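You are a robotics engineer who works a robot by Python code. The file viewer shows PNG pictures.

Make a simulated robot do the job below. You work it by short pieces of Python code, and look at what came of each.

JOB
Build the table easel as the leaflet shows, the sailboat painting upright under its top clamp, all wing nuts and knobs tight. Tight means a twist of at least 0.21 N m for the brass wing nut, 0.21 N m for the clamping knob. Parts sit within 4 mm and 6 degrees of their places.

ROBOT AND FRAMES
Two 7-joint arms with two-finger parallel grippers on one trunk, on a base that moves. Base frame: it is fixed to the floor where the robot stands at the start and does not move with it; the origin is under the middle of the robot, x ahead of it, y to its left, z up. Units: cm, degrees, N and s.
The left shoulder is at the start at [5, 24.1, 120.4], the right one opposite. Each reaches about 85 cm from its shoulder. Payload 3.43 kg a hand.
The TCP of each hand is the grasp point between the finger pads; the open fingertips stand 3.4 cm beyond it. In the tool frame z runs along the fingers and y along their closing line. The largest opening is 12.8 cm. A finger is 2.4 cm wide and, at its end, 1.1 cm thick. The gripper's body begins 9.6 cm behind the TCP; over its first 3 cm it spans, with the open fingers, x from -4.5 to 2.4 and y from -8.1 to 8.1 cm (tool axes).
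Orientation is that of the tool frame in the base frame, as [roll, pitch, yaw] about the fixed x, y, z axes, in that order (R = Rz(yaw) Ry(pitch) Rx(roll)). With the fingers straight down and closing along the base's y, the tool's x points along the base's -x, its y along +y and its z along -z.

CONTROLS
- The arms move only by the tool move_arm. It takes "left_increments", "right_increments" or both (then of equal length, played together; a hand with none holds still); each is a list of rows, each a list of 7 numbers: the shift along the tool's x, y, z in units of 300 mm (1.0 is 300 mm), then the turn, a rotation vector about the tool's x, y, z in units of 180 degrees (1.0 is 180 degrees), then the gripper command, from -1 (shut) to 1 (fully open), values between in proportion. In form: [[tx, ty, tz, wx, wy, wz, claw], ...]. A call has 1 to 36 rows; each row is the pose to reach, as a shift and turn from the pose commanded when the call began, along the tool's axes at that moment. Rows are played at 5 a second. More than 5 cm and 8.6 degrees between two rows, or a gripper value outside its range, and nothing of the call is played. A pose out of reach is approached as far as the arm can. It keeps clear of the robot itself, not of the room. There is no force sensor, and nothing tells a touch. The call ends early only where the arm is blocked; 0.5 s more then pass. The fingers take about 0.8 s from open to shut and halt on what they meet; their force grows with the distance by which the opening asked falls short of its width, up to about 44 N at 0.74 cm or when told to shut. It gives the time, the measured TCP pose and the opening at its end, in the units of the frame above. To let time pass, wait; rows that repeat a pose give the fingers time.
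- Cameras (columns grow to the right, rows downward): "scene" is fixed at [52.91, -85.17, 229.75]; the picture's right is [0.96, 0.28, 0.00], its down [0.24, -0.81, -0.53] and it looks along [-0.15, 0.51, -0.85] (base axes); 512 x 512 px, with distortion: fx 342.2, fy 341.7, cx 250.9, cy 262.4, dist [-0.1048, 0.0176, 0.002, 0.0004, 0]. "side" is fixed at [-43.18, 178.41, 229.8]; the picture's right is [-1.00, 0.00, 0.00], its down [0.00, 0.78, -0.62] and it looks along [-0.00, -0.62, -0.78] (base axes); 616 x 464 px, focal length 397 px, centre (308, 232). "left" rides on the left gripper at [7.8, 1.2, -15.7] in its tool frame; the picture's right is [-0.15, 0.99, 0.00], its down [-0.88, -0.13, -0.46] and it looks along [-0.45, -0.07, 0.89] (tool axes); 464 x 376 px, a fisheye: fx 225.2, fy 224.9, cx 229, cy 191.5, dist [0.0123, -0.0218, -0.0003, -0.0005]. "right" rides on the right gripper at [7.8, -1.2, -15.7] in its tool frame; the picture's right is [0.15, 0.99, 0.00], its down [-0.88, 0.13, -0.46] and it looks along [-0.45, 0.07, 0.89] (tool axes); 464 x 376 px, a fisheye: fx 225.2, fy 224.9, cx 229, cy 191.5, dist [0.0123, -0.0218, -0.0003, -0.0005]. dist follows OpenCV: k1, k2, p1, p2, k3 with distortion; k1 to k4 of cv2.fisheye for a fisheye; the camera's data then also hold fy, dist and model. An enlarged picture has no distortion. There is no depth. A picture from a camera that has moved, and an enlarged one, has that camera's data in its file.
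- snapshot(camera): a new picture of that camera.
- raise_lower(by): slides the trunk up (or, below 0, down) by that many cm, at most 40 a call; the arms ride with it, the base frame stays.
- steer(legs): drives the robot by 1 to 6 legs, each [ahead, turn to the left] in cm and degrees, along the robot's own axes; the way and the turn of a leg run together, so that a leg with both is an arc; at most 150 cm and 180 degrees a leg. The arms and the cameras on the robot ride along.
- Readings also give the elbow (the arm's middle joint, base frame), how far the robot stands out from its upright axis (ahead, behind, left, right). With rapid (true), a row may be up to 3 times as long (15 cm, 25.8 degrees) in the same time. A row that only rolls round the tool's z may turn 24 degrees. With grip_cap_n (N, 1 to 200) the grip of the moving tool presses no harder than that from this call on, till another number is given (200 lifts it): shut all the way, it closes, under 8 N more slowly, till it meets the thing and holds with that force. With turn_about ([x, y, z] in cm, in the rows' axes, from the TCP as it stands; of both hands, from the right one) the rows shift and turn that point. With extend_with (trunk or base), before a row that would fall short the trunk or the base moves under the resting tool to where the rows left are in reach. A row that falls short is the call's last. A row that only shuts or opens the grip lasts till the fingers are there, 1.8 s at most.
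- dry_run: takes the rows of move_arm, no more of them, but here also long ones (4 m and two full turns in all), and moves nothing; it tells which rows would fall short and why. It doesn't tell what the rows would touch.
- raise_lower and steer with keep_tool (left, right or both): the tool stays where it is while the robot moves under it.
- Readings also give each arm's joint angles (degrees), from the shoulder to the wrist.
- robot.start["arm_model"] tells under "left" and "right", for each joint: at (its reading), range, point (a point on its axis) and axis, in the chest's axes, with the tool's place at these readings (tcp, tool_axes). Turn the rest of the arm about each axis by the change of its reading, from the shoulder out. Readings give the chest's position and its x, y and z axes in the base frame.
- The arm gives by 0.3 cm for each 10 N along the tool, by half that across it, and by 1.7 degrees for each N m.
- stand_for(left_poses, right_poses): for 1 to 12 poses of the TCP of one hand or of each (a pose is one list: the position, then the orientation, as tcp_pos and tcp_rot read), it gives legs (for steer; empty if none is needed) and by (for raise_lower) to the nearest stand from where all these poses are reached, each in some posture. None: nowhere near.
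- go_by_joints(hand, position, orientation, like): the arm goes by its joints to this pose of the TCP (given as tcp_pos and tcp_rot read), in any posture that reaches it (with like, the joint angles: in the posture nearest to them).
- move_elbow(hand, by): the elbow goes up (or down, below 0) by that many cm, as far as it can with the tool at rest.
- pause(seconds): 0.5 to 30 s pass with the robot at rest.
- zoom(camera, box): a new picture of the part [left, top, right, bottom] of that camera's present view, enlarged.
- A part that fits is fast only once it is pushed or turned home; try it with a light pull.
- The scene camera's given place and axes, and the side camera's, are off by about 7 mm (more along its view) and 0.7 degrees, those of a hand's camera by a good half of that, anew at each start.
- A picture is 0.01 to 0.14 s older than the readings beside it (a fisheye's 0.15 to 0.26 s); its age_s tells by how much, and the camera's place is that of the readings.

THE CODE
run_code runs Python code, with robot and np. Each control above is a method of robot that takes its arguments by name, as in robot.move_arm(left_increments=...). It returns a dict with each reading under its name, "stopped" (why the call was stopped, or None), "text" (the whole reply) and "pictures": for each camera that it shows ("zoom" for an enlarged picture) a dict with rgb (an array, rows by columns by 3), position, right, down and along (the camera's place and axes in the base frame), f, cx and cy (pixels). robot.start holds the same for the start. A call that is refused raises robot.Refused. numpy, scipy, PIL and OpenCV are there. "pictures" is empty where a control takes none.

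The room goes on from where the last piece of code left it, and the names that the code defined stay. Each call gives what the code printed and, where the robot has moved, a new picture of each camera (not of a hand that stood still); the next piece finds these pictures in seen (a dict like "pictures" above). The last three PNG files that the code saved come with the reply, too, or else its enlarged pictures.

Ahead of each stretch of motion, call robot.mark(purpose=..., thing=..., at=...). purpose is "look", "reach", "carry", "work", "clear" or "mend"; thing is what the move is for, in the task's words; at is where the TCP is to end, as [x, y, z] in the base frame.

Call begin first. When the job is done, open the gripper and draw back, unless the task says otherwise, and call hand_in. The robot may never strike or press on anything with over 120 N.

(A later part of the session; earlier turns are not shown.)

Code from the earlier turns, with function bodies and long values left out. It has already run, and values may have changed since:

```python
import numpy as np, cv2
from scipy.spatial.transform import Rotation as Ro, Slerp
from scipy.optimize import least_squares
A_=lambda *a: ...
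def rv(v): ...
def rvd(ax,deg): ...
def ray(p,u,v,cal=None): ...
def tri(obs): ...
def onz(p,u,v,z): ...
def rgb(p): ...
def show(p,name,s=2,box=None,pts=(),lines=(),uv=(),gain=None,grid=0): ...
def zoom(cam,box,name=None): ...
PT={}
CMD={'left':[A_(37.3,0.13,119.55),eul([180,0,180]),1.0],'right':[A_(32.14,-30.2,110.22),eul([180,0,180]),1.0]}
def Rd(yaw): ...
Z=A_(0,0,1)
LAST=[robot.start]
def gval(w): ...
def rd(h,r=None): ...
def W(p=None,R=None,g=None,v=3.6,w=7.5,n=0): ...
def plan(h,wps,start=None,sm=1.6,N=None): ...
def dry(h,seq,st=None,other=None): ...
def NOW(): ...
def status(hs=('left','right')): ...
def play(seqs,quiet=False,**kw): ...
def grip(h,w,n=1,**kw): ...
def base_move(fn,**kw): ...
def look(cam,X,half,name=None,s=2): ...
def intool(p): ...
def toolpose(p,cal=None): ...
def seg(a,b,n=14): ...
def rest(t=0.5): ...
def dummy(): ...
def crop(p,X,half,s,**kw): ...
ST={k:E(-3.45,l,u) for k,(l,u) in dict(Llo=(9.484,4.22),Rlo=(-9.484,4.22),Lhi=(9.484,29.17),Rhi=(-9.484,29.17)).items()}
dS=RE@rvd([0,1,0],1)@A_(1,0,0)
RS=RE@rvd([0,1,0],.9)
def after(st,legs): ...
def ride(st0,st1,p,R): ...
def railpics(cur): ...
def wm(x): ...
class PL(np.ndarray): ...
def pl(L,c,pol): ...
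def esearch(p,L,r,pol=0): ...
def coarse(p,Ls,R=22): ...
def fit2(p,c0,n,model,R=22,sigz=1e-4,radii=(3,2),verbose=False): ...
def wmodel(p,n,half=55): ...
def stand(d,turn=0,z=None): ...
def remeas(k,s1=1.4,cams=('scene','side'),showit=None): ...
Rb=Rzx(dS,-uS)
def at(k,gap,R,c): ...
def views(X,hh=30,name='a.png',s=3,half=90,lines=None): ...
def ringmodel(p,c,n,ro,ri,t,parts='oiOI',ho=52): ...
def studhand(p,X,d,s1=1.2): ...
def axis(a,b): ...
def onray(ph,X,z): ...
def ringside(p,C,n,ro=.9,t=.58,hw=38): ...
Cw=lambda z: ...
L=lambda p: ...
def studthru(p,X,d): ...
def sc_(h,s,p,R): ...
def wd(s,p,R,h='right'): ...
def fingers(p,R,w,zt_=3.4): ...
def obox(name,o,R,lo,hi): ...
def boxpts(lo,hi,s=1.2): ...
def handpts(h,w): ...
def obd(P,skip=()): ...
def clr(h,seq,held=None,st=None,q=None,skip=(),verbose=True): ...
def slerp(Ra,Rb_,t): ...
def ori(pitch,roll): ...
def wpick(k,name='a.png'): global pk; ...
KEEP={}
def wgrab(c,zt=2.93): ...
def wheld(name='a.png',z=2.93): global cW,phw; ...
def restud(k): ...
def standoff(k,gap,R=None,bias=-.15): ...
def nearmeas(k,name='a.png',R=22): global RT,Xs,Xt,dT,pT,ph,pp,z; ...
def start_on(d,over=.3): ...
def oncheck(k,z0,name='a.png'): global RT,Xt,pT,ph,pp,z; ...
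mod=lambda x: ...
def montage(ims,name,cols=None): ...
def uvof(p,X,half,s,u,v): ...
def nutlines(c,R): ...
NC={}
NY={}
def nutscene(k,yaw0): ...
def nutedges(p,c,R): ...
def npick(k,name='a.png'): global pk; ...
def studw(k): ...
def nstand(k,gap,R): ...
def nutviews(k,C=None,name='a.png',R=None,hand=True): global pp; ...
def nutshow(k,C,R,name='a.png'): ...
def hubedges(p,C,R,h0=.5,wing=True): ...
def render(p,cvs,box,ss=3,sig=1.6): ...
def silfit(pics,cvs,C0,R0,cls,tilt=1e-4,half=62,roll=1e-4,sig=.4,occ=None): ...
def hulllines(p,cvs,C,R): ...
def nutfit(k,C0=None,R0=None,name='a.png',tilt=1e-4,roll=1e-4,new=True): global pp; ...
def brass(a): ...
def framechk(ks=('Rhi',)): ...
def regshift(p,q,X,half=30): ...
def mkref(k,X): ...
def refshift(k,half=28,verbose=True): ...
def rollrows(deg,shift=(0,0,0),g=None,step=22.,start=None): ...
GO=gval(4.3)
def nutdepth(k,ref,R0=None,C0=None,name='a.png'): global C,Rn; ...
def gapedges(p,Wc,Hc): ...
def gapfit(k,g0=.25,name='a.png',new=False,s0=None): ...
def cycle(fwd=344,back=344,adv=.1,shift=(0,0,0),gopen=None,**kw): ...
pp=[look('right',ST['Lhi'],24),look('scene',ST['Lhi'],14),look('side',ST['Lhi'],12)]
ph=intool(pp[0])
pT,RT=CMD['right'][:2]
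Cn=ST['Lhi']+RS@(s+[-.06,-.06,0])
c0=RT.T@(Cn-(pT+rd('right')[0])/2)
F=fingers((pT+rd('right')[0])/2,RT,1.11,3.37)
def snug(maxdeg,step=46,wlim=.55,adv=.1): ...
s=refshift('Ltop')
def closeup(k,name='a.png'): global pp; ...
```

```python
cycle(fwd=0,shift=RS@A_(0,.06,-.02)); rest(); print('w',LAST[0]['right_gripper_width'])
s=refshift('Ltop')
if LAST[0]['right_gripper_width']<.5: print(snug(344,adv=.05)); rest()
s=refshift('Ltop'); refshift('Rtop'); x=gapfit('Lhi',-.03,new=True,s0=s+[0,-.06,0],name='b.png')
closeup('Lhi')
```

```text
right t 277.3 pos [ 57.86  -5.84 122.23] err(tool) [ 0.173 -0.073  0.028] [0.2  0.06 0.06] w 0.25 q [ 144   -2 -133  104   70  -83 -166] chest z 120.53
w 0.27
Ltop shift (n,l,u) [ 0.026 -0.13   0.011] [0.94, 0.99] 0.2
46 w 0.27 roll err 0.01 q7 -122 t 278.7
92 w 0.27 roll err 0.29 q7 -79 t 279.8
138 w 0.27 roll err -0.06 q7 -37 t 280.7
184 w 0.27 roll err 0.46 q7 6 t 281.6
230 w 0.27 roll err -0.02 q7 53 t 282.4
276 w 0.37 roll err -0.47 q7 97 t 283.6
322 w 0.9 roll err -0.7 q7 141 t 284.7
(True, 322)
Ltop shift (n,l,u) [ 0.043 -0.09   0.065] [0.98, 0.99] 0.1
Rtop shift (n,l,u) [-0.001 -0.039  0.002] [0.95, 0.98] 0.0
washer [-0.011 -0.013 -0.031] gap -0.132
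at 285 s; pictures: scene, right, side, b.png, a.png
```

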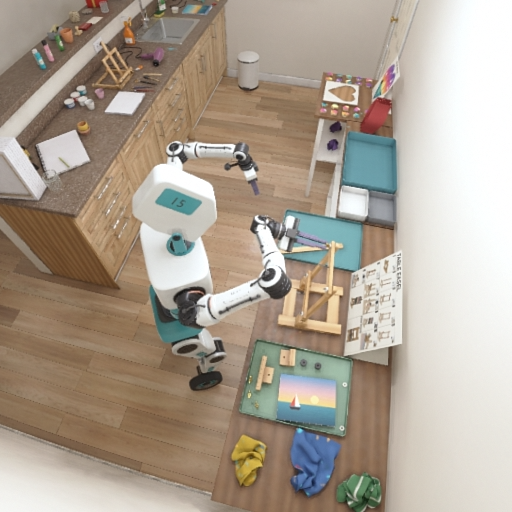

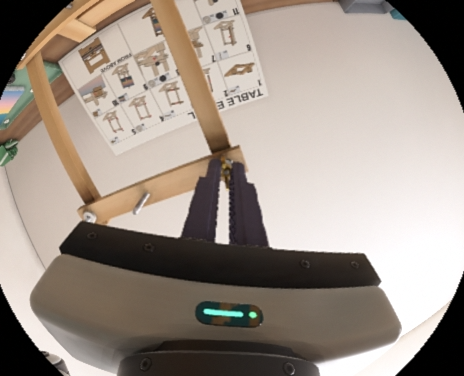

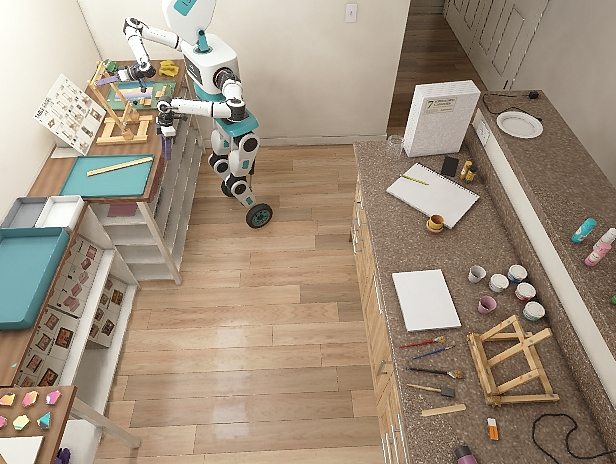

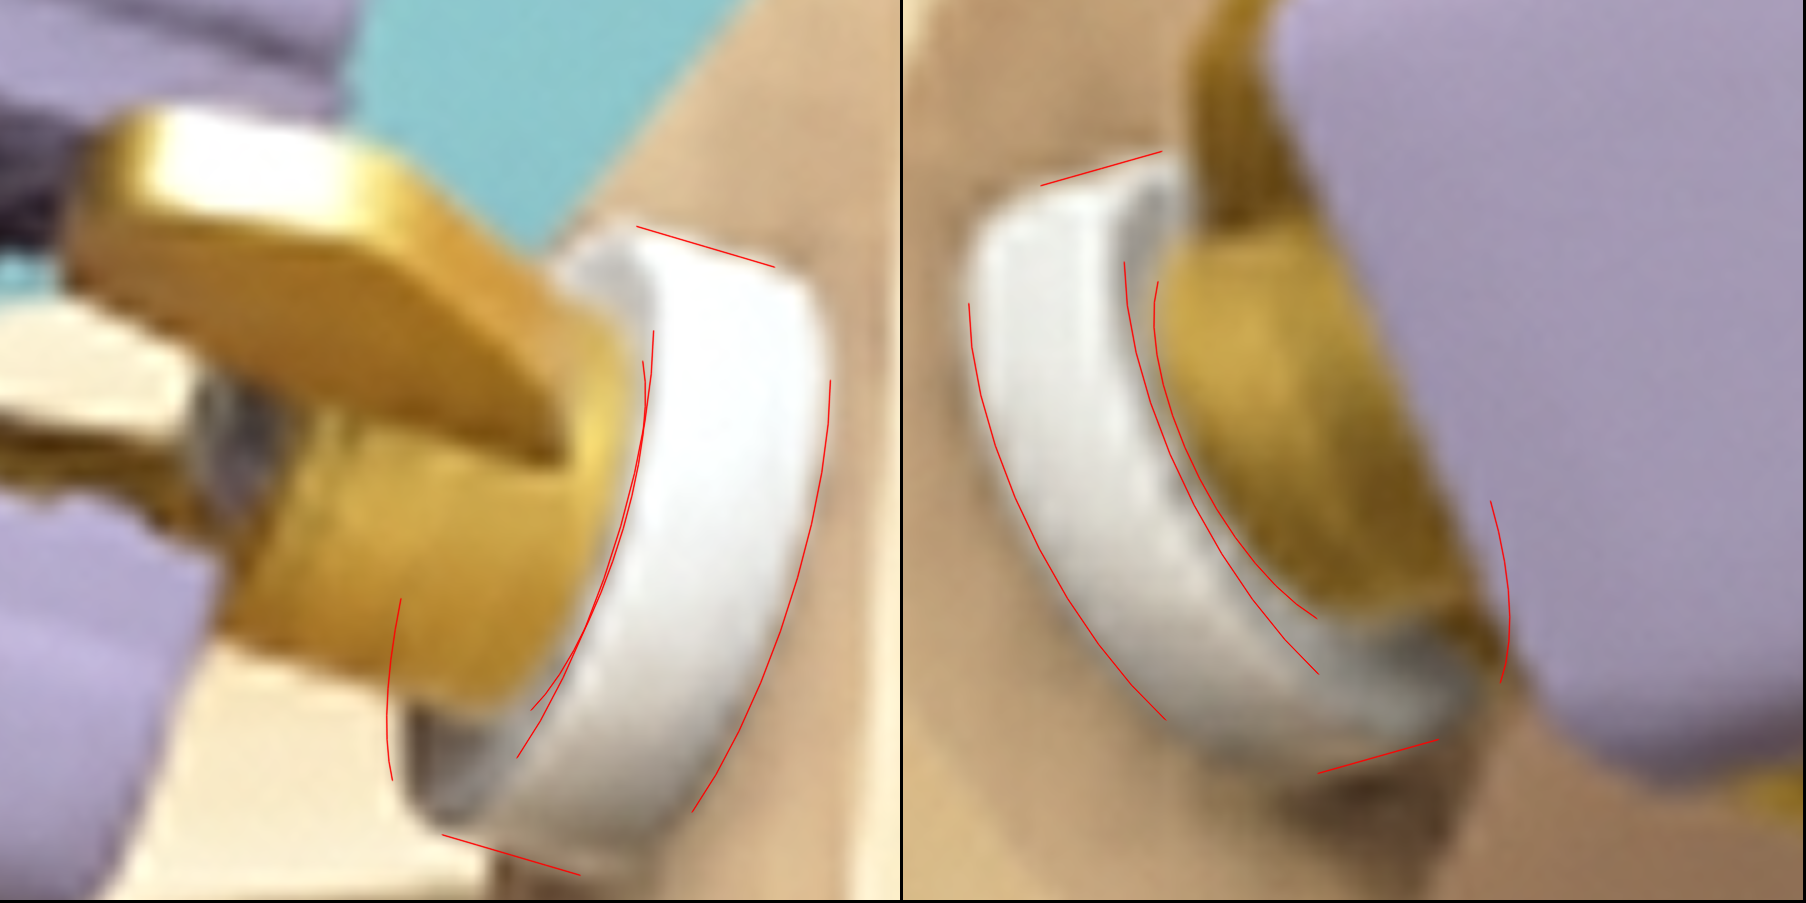

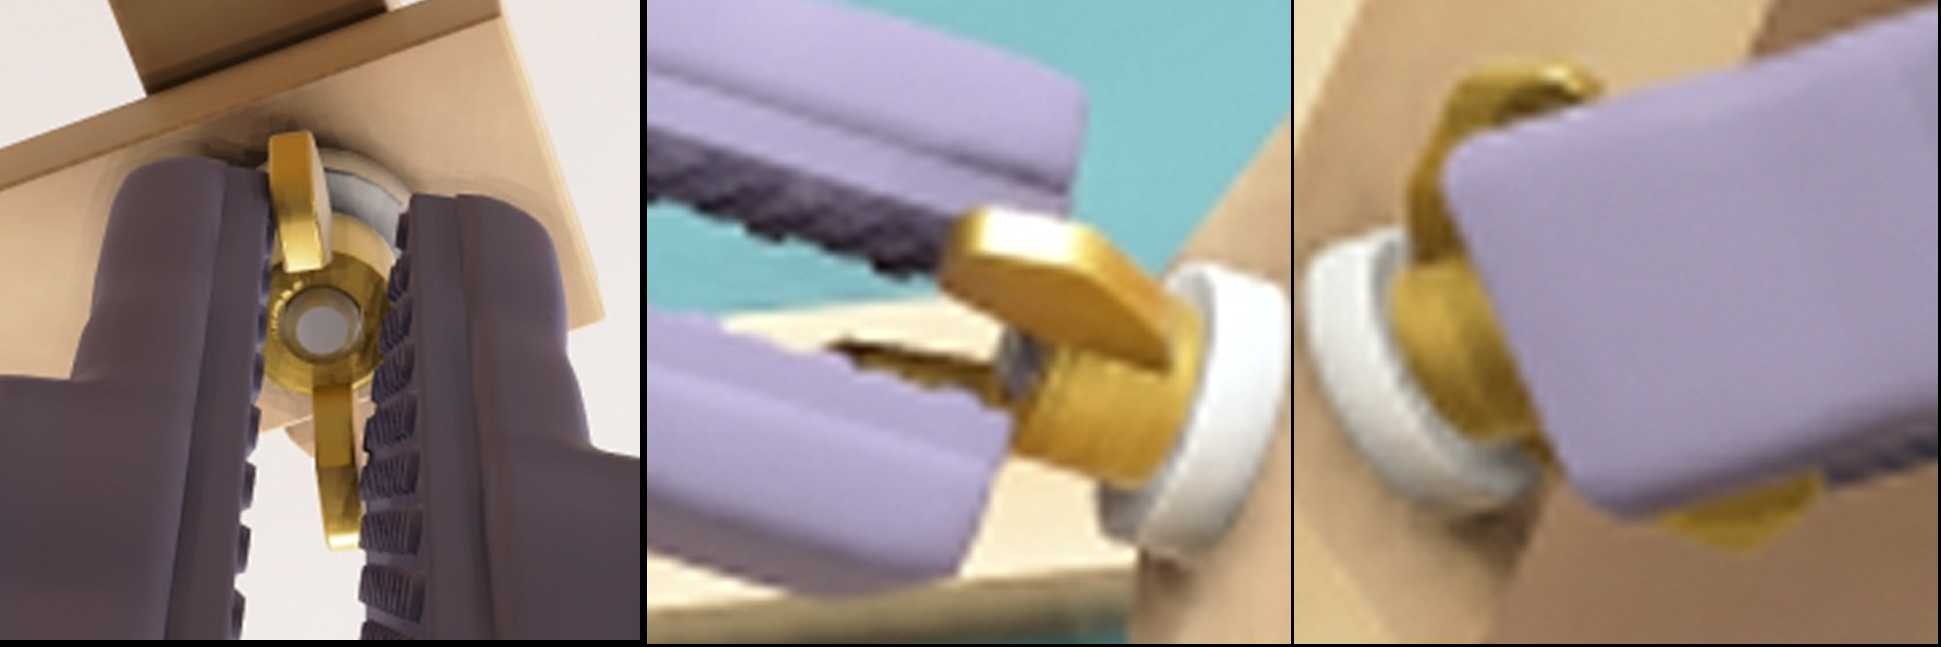

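```python
def camrot(p,q):
    """rotation of the hand camera between two pictures of far things, in tool axes (degrees)"""
    a=cv2.cvtColor(rgb(p),cv2.COLOR_RGB2GRAY); b=cv2.cvtColor(rgb(q),cv2.COLOR_RGB2GRAY)
    pts=cv2.goodFeaturesToTrack(a,400,.01,6); p2,ok,e=cv2.calcOpticalFlowPyrLK(a,b,pts,None,winSize=(21,21))
    return pts[ok[:,0]==1,0],p2[ok[:,0]==1,0]
def twistpics():
    return [zoom('right',bx) for bx in ([90,10,230,150],[230,10,370,150])]
def twist(P,Q):
    A=[];Bv=[]
    for p,q in zip(P,Q):
        u,v=camrot(p,q); pi=intool(p)
        A+=[ray(pi,*(x+.5)) for x in u]; Bv+=[ray(pi,*(x+.5)) for x in v]
    A=A_(A);Bv=A_(Bv)
    f=lambda w:((Bv@rv(w).T)-A).ravel()*1000
    s=least_squares(f,np.zeros(3),loss='cauchy',f_scale=.4); print('turn (tool, deg)',np.degrees(s.x),len(A),'mad',np.median(np.abs(s.fun)).round(2),'-> N m',(np.degrees(s.x[2])/1.7).round(2))
    return np.degrees(s.x)
P1=twistpics(); r1=rd('right'); q1=LAST[0]['right_joint angles']
robot.mark(purpose='clear',thing='brass wing nut',at=[float(v) for v in CMD['right'][0]-dS*4])
grip('right',2.2); rest()
P2=twistpics(); twist(P1,P2); print(q1,LAST[0]['right_joint angles'])
refshift('Ltop'); refshift('Rtop'); closeup('Lhi')
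```

```text
right t 286.2 pos [ 58.01  -5.84 122.32] err(tool) [0.069 0.097 0.108] [ 0.08  0.09 -0.32] w 2.18 q [ 121   12 -109  104   47 -107  141] chest z 120.4
turn (tool, deg) [-0.103  0.094  0.475] 515 mad 0.06 -> N m 0.28
[120.9, 11.9, -109.1, 104.4, 47.5, -106.7, 141.1] [120.8, 12.1, -108.9, 104.4, 47.4, -106.6, 141.4]
Ltop shift (n,l,u) [ 0.025 -0.025 -0.001] [0.99, 0.98] 0.2
Rtop shift (n,l,u) [-0.003  0.046  0.004] [0.97, 0.97] 0.2
at 287 s; pictures: scene, right, side, a.png
```

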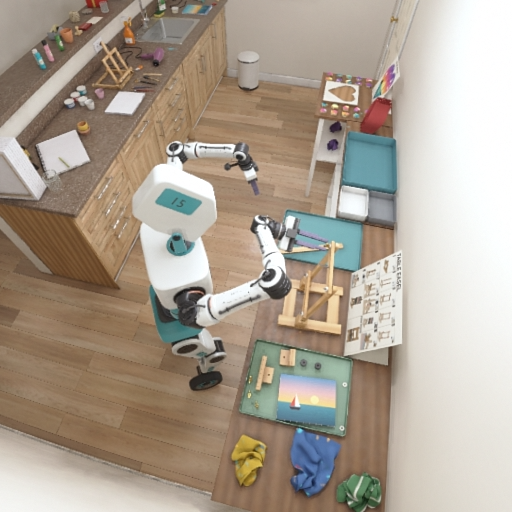

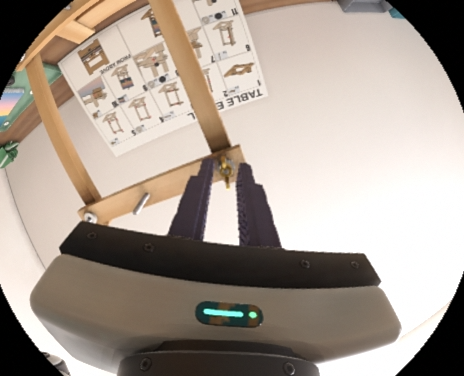

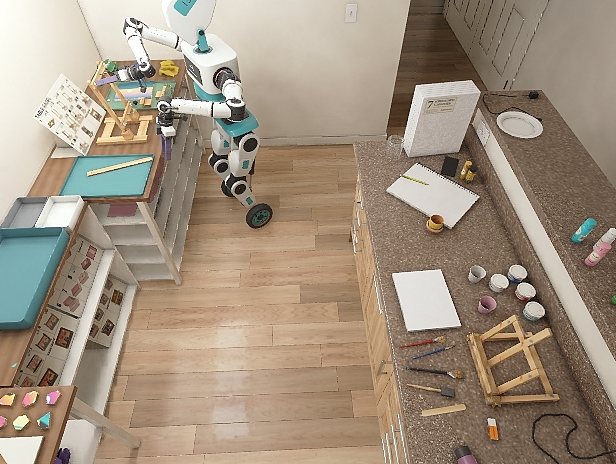

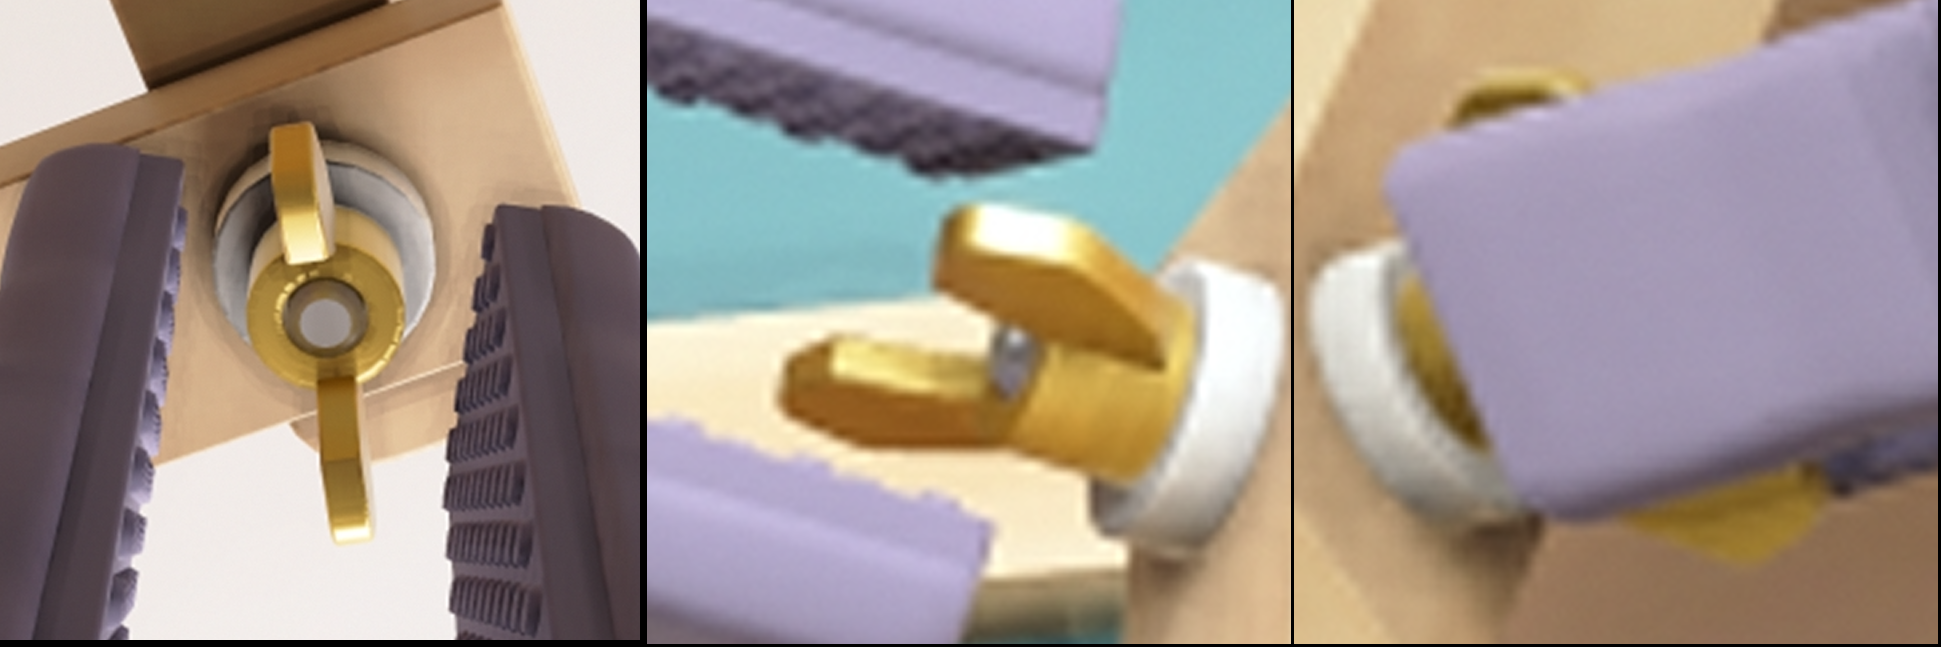

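```python
st=NOW(); print(st)
for leg in ([0,0],[-4,-5],[-8.3,-10],[-8,-3],[-12,-5],[-12,-12],[-12,0],[-15,-5]):
  for zz in (120.4,126):
    s=tuple(after(st,[leg])[:3])+(zz,)
    print(leg,zz,np.round(s[:3]),'Llo Rlo Rhi',np.round([sc_('right',s,ST[k]-dS*4.5,Rb) for k in ('Llo','Rlo','Rhi')]),'nuts',np.round([sc_('right',s,A_(*PT[k][:2],89.85),Rd(100)) for k in ('n1','n2','n3')]))
```

```text
(4.48, -28.55, 34.3, 120.4)
[0, 0] 120.4 [  4. -29.  34.] Llo Rlo Rhi [6. 4. 4.] nuts [ 5. 12. 23.]
[0, 0] 126 [  4. -29.  34.] Llo Rlo Rhi [11. 14.  1.] nuts [ 9. 16. 26.]
[-4, -5] 120.4 [  1. -31.  29.] Llo Rlo Rhi [10.  7. 16.] nuts [12. 18. 25.]
[-4, -5] 126 [  1. -31.  29.] Llo Rlo Rhi [11. 17. 14.] nuts [16. 20. 24.]
[-8.3, -10] 120.4 [ -3. -33.  24.] Llo Rlo Rhi [ 9. 16. 26.] nuts [23. 28. 31.]
[-8.3, -10] 126 [ -3. -33.  24.] Llo Rlo Rhi [ 6. 21. 24.] nuts [27. 31. 42.]
[-8, -3] 120.4 [ -2. -33.  31.] Llo Rlo Rhi [12. 12. 22.] nuts [18. 19. 25.]
[-8, -3] 126 [ -2. -33.  31.] Llo Rlo Rhi [14. 20. 20.] nuts [21. 22. 26.]
[-12, -5] 120.4 [ -6. -35.  29.] Llo Rlo Rhi [12. 17. 27.] nuts [26. 22. 31.]
[-12, -5] 126 [ -6. -35.  29.] Llo Rlo Rhi [ 9. 23. 24.] nuts [30. 34. 43.]
[-12, -12] 120.4 [ -6. -34.  22.] Llo Rlo Rhi [ 5. 20. 31.] nuts [32. 31. 37.]
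[-12, -12] 126 [ -6. -34.  22.] Llo Rlo Rhi [ 2. 27. 28.] nuts [36. 39. 43.]
[-12, 0] 120.4 [ -5. -35.  34.] Llo Rlo Rhi [15. 15. 23.] nuts [22. 20. 26.]
[-12, 0] 126 [ -5. -35.  34.] Llo Rlo Rhi [15. 21. 21.] nuts [26. 27. 28.]
[-15, -5] 120.4 [ -8. -36.  29.] Llo Rlo Rhi [10. 19. 27.] nuts [31. 31. 31.]
[-15, -5] 126 [ -8. -36.  29.] Llo Rlo Rhi [ 6. 27. 26.] nuts [35. 39. 43.]
at 287 s; pictures: none, as the robot has not moved
```

```python
zL=look('scene',A_(49,-53,87),32); zL2=look('side',A_(50,-52,88),22)
montage([show(zL,None,1.9),show(zL2,None,1.6)],'a.png'); print(zL['rgb'].shape,zL2['rgb'].shape)
show(KEEP['w2_lh'],'b.png',3);
```

```text
(512, 512, 3) (464, 616, 3)
at 287 s; pictures: a.png, b.png
```

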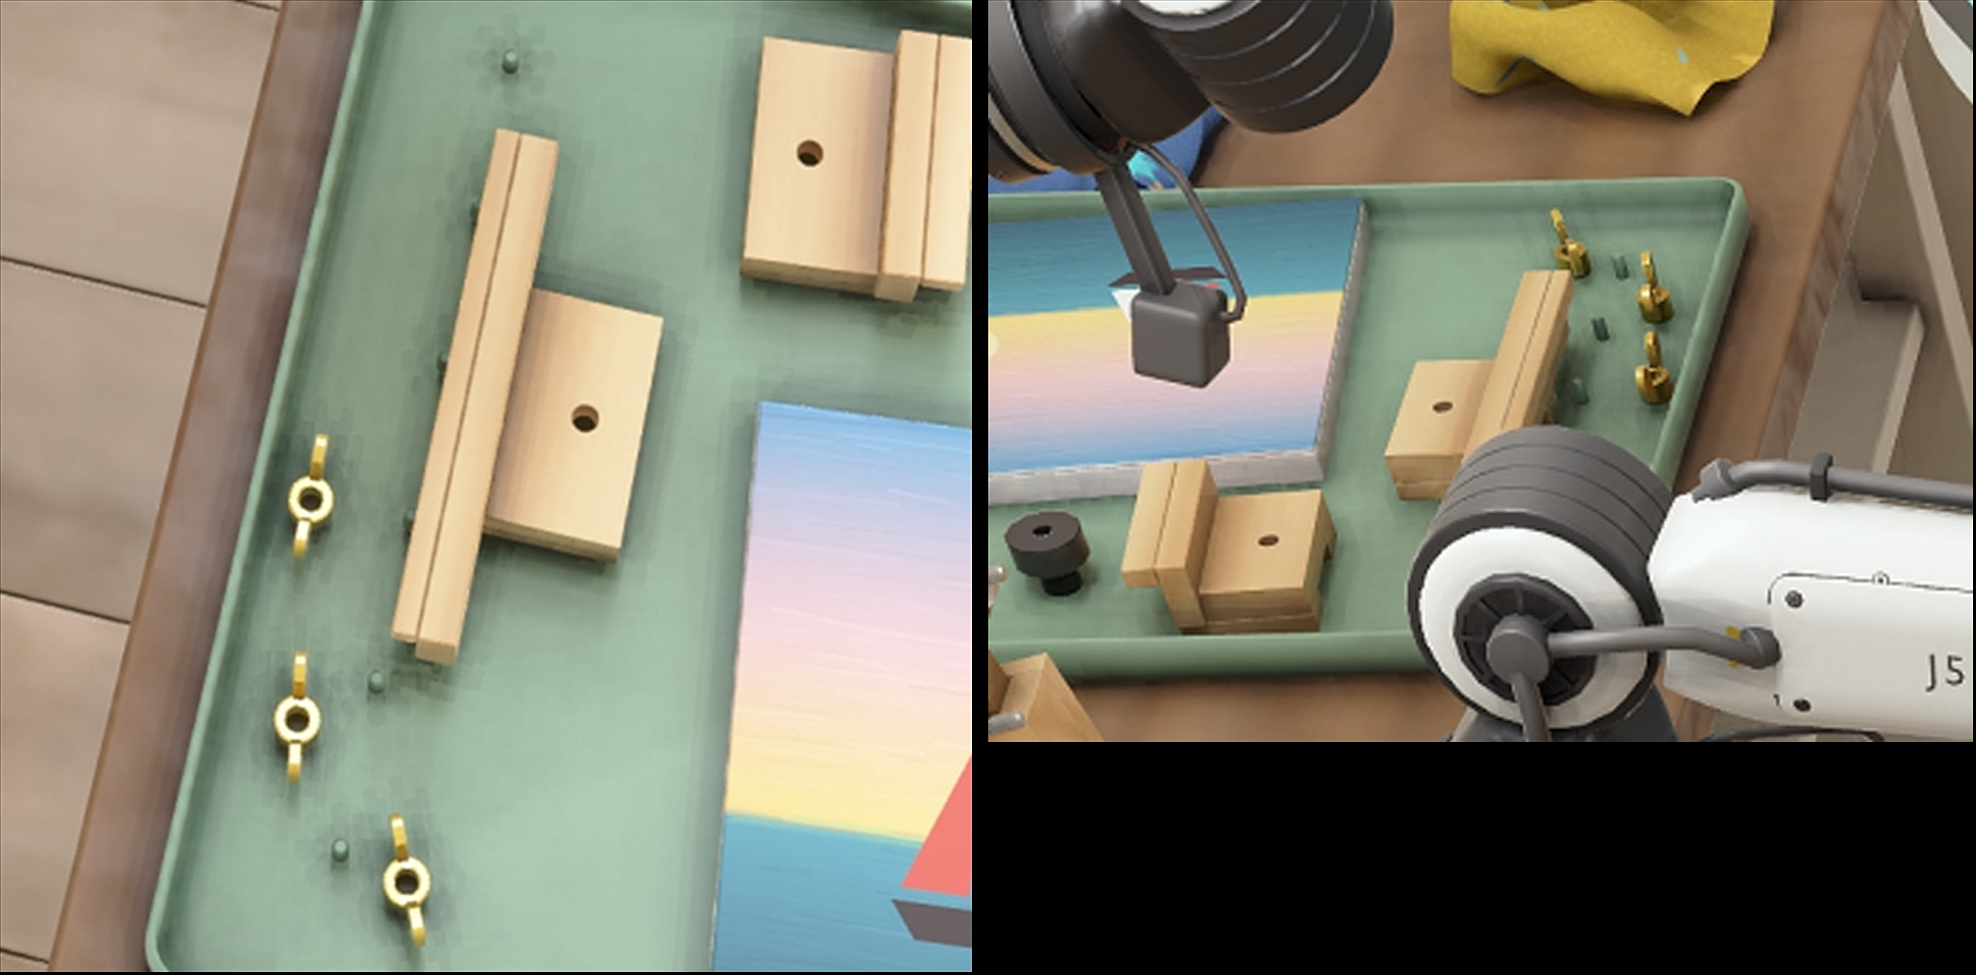

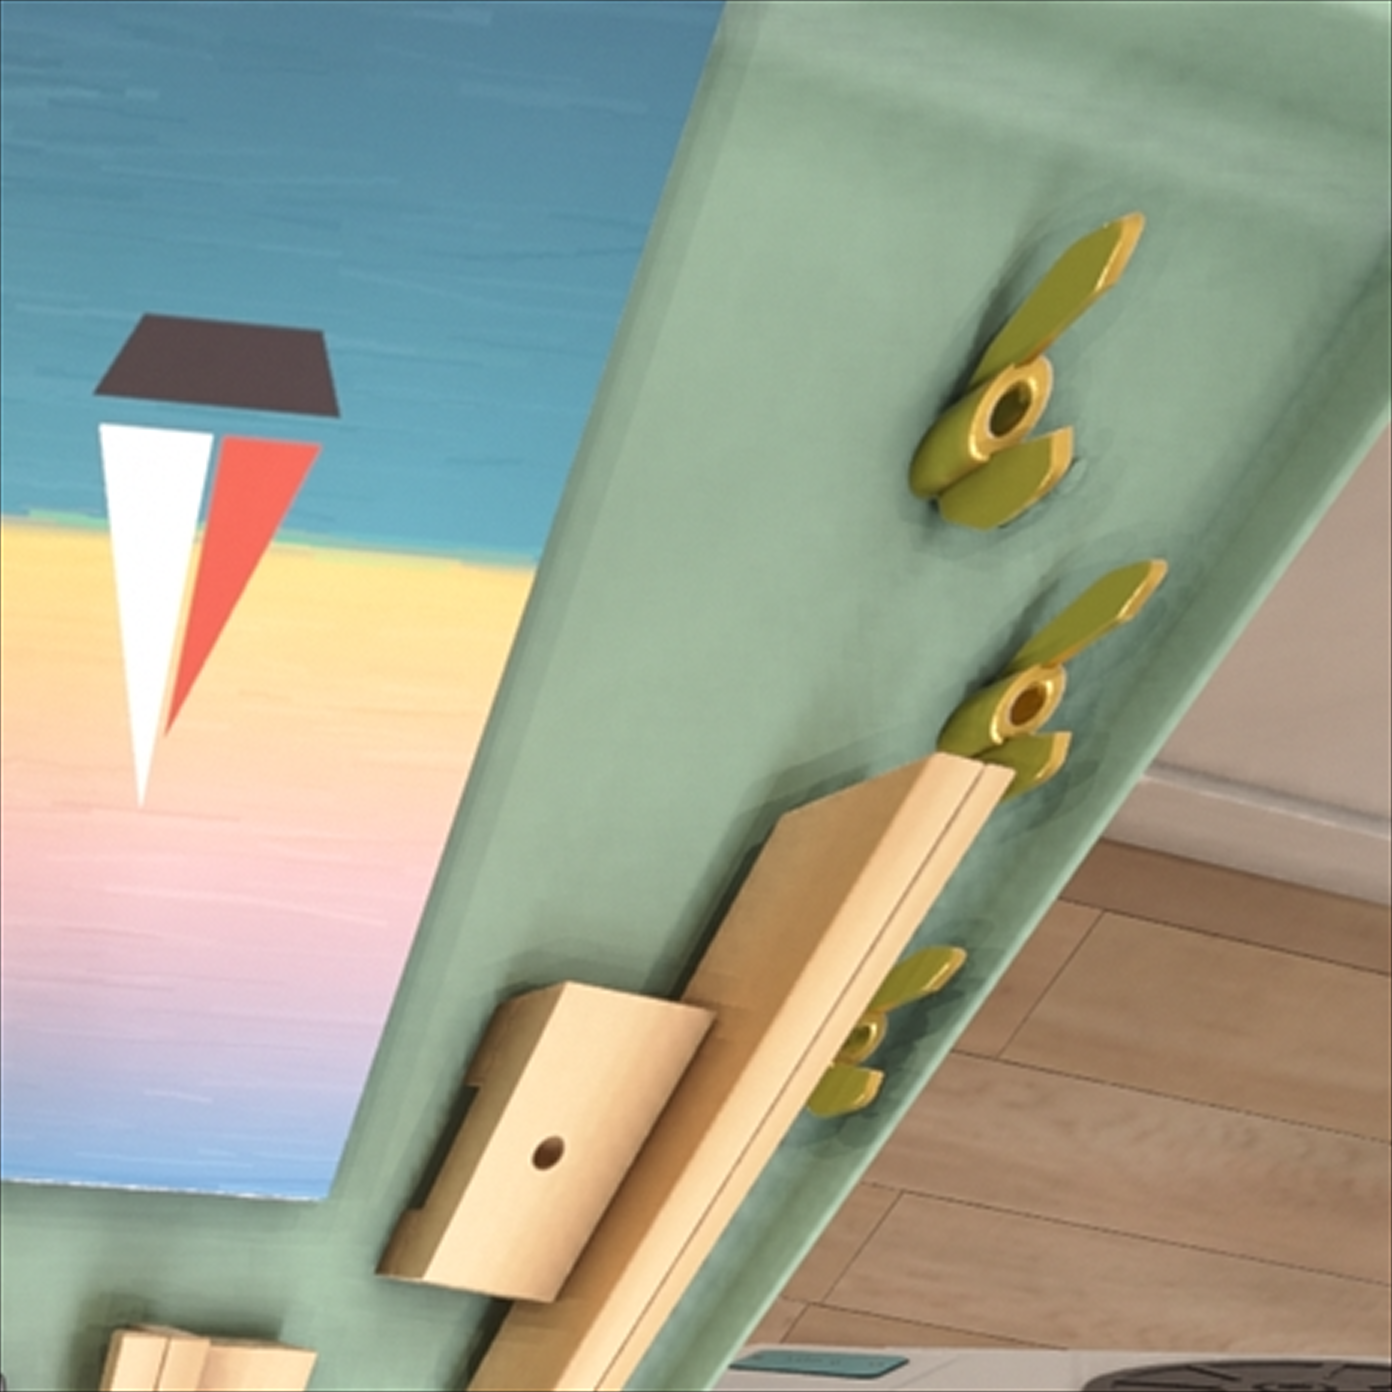

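```python
kh=KEEP['w2_lh']; kc=KEEP['w2_ch']
def T3(*o):
    X,r=tri([(p,(u-off)/s,v/s) for p,u,v,s,off in o]); print(X,[np.abs(x).max() for x in r]); return X
S_=lambda u,v:(zL,u,v,1.9,0); D_=lambda u,v:(zL2,u,v,1.6,988); H_=lambda u,v:(kh,u,v,3,0)
la=T3(S_(391,636),D_(1573,271),H_(1016,769))
lb=T3(S_(458,645),D_(1525,271),H_(938,752))
lc=T3(S_(619,548),D_(1416,361),H_(568,982))
ld=T3(S_(662,318),D_(1386,456),H_(424,1279))
lh=T3(S_(585,417),D_(1443,407),H_(548,1152))
le=T3(S_(454,664),H_(781,815))
lf=onz(zL,498/1.9,129/1.9,la[2]); lg=onz(zL,558/1.9,141/1.9,la[2]); print(lf,lg)
ca=T3(S_(741,259),D_(1318,490)); cb=T3(S_(765,37),D_(1313,587)); chh=T3(S_(810,152),D_(1268,540))
cc=T3(S_(883,275),D_(1205,461)); cd=T3(S_(900,30),D_(1191,567)); ce=T3(S_(964,283),D_(1146,463))
```

```text
[ 47.745 -57.737  88.656] [np.float64(0.6), np.float64(1.3), np.float64(0.8)]
[ 49.535 -57.538  88.79 ] [np.float64(0.6), np.float64(1.1), np.float64(0.5)]
[ 53.144 -53.609  87.397] [np.float64(0.6), np.float64(1.0), np.float64(0.7)]
[ 52.81  -47.288  87.373] [np.float64(0.2), np.float64(0.3), np.float64(0.4)]
[ 51.406 -50.504  87.394] [np.float64(0.3), np.float64(0.6), np.float64(0.7)]
[ 49.529 -57.531  86.222] [np.float64(0.2), np.float64(0.2)]
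[ 47.132 -43.766  88.656] [ 48.845 -43.641  88.656]
[ 54.677 -45.076  87.401] [np.float64(2.1), np.float64(2.2)]
[ 53.664 -38.794  87.315] [np.float64(3.0), np.float64(3.0)]
[ 55.796 -41.667  87.466] [np.float64(0.3), np.float64(0.3)]
[ 58.497 -44.856  88.75 ] [np.float64(0.8), np.float64(0.9)]
[ 57.403 -37.988  88.717] [np.float64(1.4), np.float64(1.4)]
[ 60.646 -44.526  88.866] [np.float64(0.3), np.float64(0.4)]
at 287 s; pictures: none, as the robot has not moved
```

```python
obox('ledge',[lh[0],lh[1],85.3],rvd(Z,2.9),[-4.05,-7.1,0],[1.6,7.1,3.5])
obox('clamp',[chh[0],chh[1],85.3],rvd(Z,9.2),[-1.7,-3.6,0],[4.4,3.6,3.6])
def nutbox(k): obox('nut'+k,ST[k],RS,[-1.15,-1.65,-1.65],[1,1.65,1.65])
nutbox('Lhi')
def rollof(R): 
    M=Rb.T@R; return np.degrees(np.arctan2(M[1,0],M[0,0]))
print(rollof(CMD['right'][1]))
st0=NOW(); LEG=[[-12,0]]; st1=after(st0,LEG)
p3=NC['n1']+[0,0,8.5]; R3=Rd(NY['n1']); pb,Rbk=ride(st1,st0,p3,R3); print(pb)
p0,R0,g0=CMD['right']; pa=p0-dS*4; GN=gval(1.5)
wps=[W(pa,v=2),W([51.3,-19,118],ori(.6,-5),w=8.3),W([54,-33.5,108],ori(.15,-50),g=GN,w=8.3),W(pb+[0,3,2],ori(0,-84),w=8.3),W(pb,Rbk,v=3)]
seq=plan('right',wps); print(dry('right',seq)); tr,o=clr('right',seq); dummy()
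```

```text
28.999999999999957
[ 54.534 -47.652  94.78 ]
every row is in reach
0 [ 57.3  -6.  122.5] [ 121   12 -108  105   48 -108  142] m 7 e0.0 fing 0.0 nutLhi;
1 [ 55.7  -6.2 122.9] [ 122   11 -107  107   50 -110  143] m 4 e0.0 fing 1.4 nutLhi;
2 [ 54.2  -7.  122.9] [ 123   11 -105  109   52 -111  142] m 3 e0.0 fing 2.9 nutLhi;
3 [ 53.5  -8.9 122.2] [ 124   15 -103  114   57 -111  138] m 4 e0.0 fing 3.5 nutLhi;
4 [ 53.  -11.1 121.3] [ 124   20 -101  118   62 -109  132] m 5 e0.0 fing 3.8 stChi;
5 [ 52.5 -13.4 120.3] [ 125   24  -99  121   67 -108  126] m 7 e0.0 fing 4.3 stChi;
6 [ 52.  -15.6 119.4] [ 125   29  -98  124   73 -107  119] m 8 e0.0 fing 5.5 stChi;
7 [ 51.6 -17.9 118.4] [ 126   33  -97  126   78 -106  112] m 9 e0.0 
8 [ 51.5 -20.  117.2] [ 125   38  -96  128   81 -104  104] m 10 e0.0 
9 [ 51.9 -22.1 115.8] [ 124   45  -95  130   84 -101   94] m 13 e0.0 
10 [ 52.3 -24.2 114.4] [123  52 -95 131  86 -99  83] m 12 e0.0 
11 [ 52.7 -26.3 113. ] [122  58 -95 131  88 -97  72] m 12 e0.0 
12 [ 53.1 -28.4 111.5] [121  63 -96 130  91 -97  60] m 13 e0.0 
13 [ 53.4 -30.5 110.1] [120  67 -97 129  93 -97  49] m 15 e0.0 
14 [ 53.8 -32.6 108.6] [118  70 -98 127  95 -97  37] m 16 e0.0 
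15 [ 54.1 -34.9 106.6] [116  75 -99 127  95 -97  26] m 17 e0.0 
16 [ 54.2 -37.4 104.1] [ 114   81 -101  127   94  -95   14] m 16 e0.0 
17 [ 54.3 -39.8 101.6] [ 112   86 -103  127   92  -94    1] m 17 e0.0 
18 [ 54.4 -42.3  99.1] [ 110   90 -105  126   91  -92  -12] m 18 e0.0 
19 [ 54.5 -44.8  96.9] [ 108   94 -107  124   89  -91  -23] m 19 e0.0 fing 4.6 clamp;
20 [ 54.5 -46.8  95.3] [ 107   97 -108  124   87  -90  -31] m 20 e0.0 fing 3.0 clamp;
21 [ 54.5 -47.7  94.8] [ 106   98 -109  123   87  -89  -34] m 20 e0.0 fing 2.6 ledge;
at 287 s; pictures: scene, side, a.png
```

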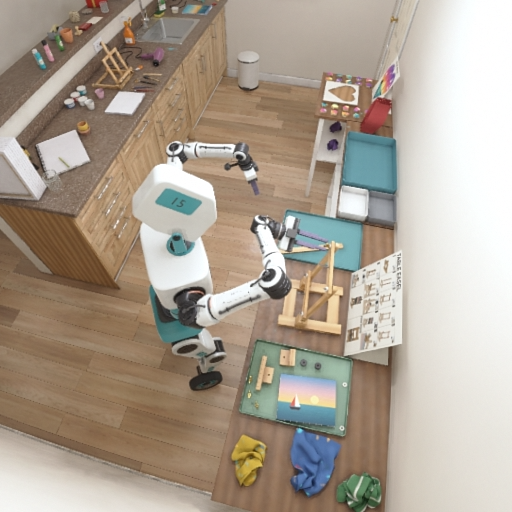

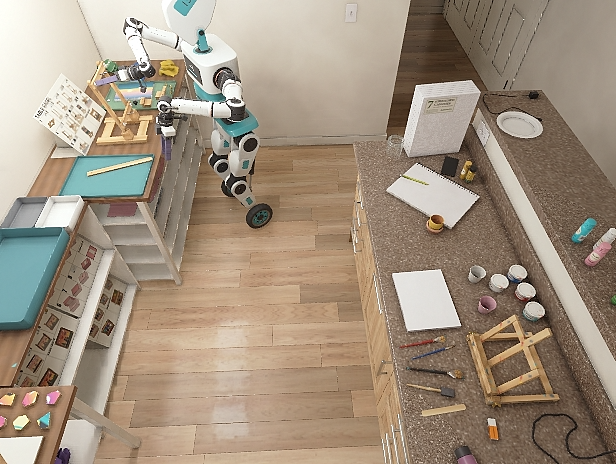

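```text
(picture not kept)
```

```python
robot.mark(purpose='reach',thing='brass wing nut',at=[float(p3[0]),float(p3[1]),89.85])
play({'right':seq})
base_move(robot.steer,legs=LEG); rest(); status(['right'])
c=npick('n1')
KEEP['n1_lh']=look('right',lh,60); KEEP['n1_ch']=look('right',chh,45)
montage([show(KEEP['n1_lh'],None,2),show(KEEP['n1_ch'],None,2)],'b.png')
```

```text
right t 291.9 pos [ 54.4  -47.64  94.67] err(tool) [-0.02   0.133  0.11 ] [-0.2   0.1  -0.09] w 2.04 q [ 118   99 -119  124   86  -91  -34] chest z 120.37
None [-5.91, -35.63, 34.4] [-5.69, -35.56, 120.25] [50.6, 28.0, 59.0, 61.2]
right t 294.3 pos [ 44.21 -54.61  94.7 ] err(tool) [-0.01  -0.001  0.01 ] [0. 0. 0.] w 1.77 q [ 118   99 -119  124   86  -91  -34] chest z 120.25
expected [-0.189 -0.438  8.424] seen [ 0.001 -0.308  8.424] world [ 44.568 -54.411  86.256] [ 44.621 -54.414  86.28 ]
at 294 s; pictures: scene, right, left, side, a.png, b.png
```

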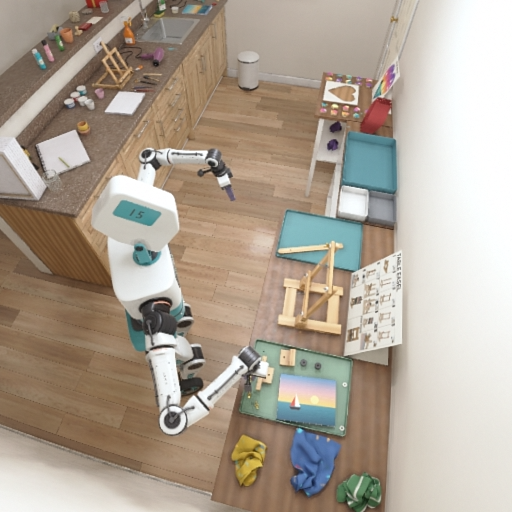

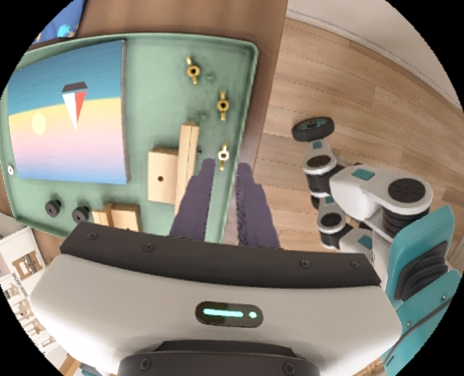

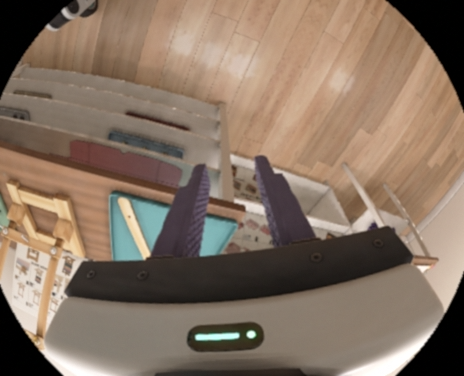

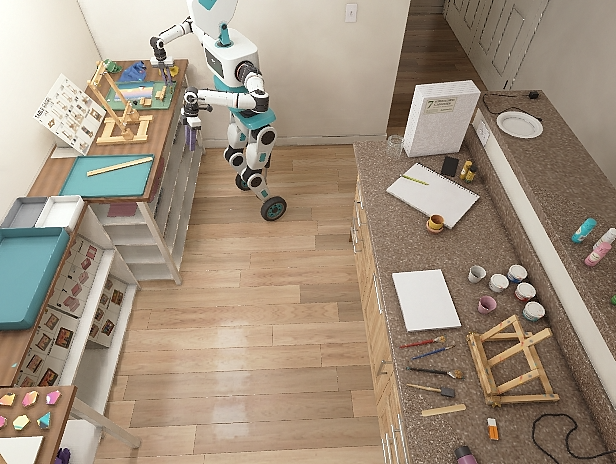

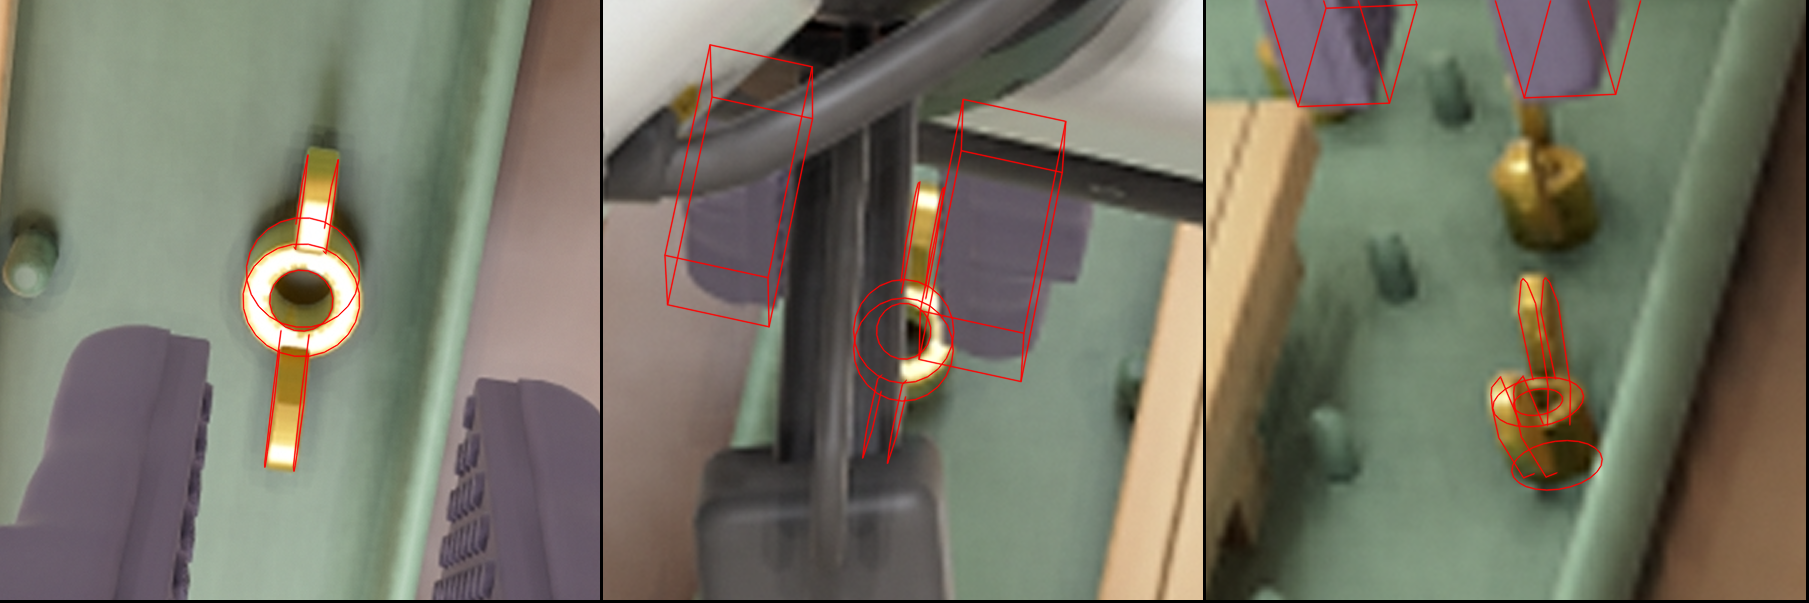

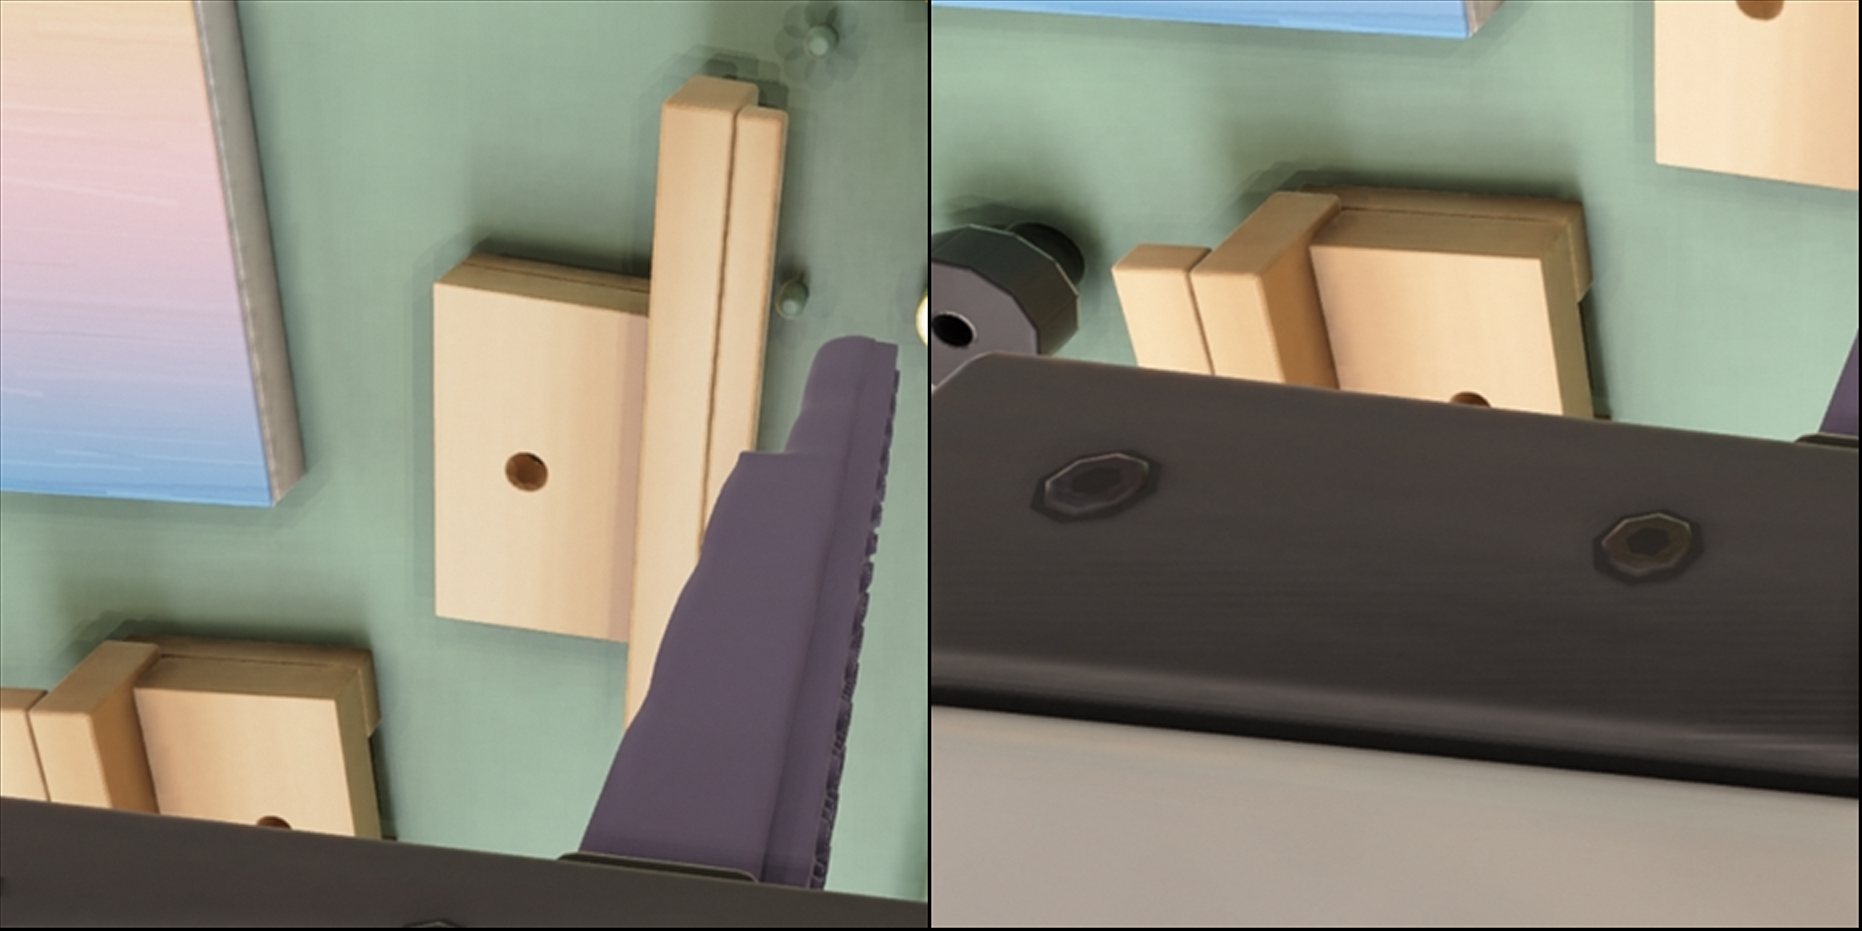

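```python
c1=NC['n1']; Rn1=Rd(NY['n1'])
pr=look('right',c1+[-1,0,0],30); p2=look('side',c1+[-1,0,0],12)
dirr=rvd(Z,3.5)@A_(0,1,0); nr=rvd(Z,3.5)@A_(-1,0,0)
Ls=lambda:[seg(A_(*c1[:2],z_)+nr*d_-dirr*3,A_(*c1[:2],z_)+nr*d_+dirr*3,2) for d_,z_ in ((1.5,87),(2.0,87))]
q=intool(pr); tp=toolpose(pr); off=(tp[0]+tp[1]@c)-c1; print(off)
montage([crop(pr,c1+off+[-1,0,0],200,2.2,lines=[l+off for l in Ls()]),crop(p2,c1+[-1,0,0],110,4,lines=Ls()),crop(zL,c1+[-1,0,0],70,6.2,lines=Ls()),crop(zL2,c1+[-1,0,0],90,4.8,lines=Ls())],'a.png',2)
```

```text
[-0.053  0.003 -0.024]
at 294 s; pictures: a.png
```

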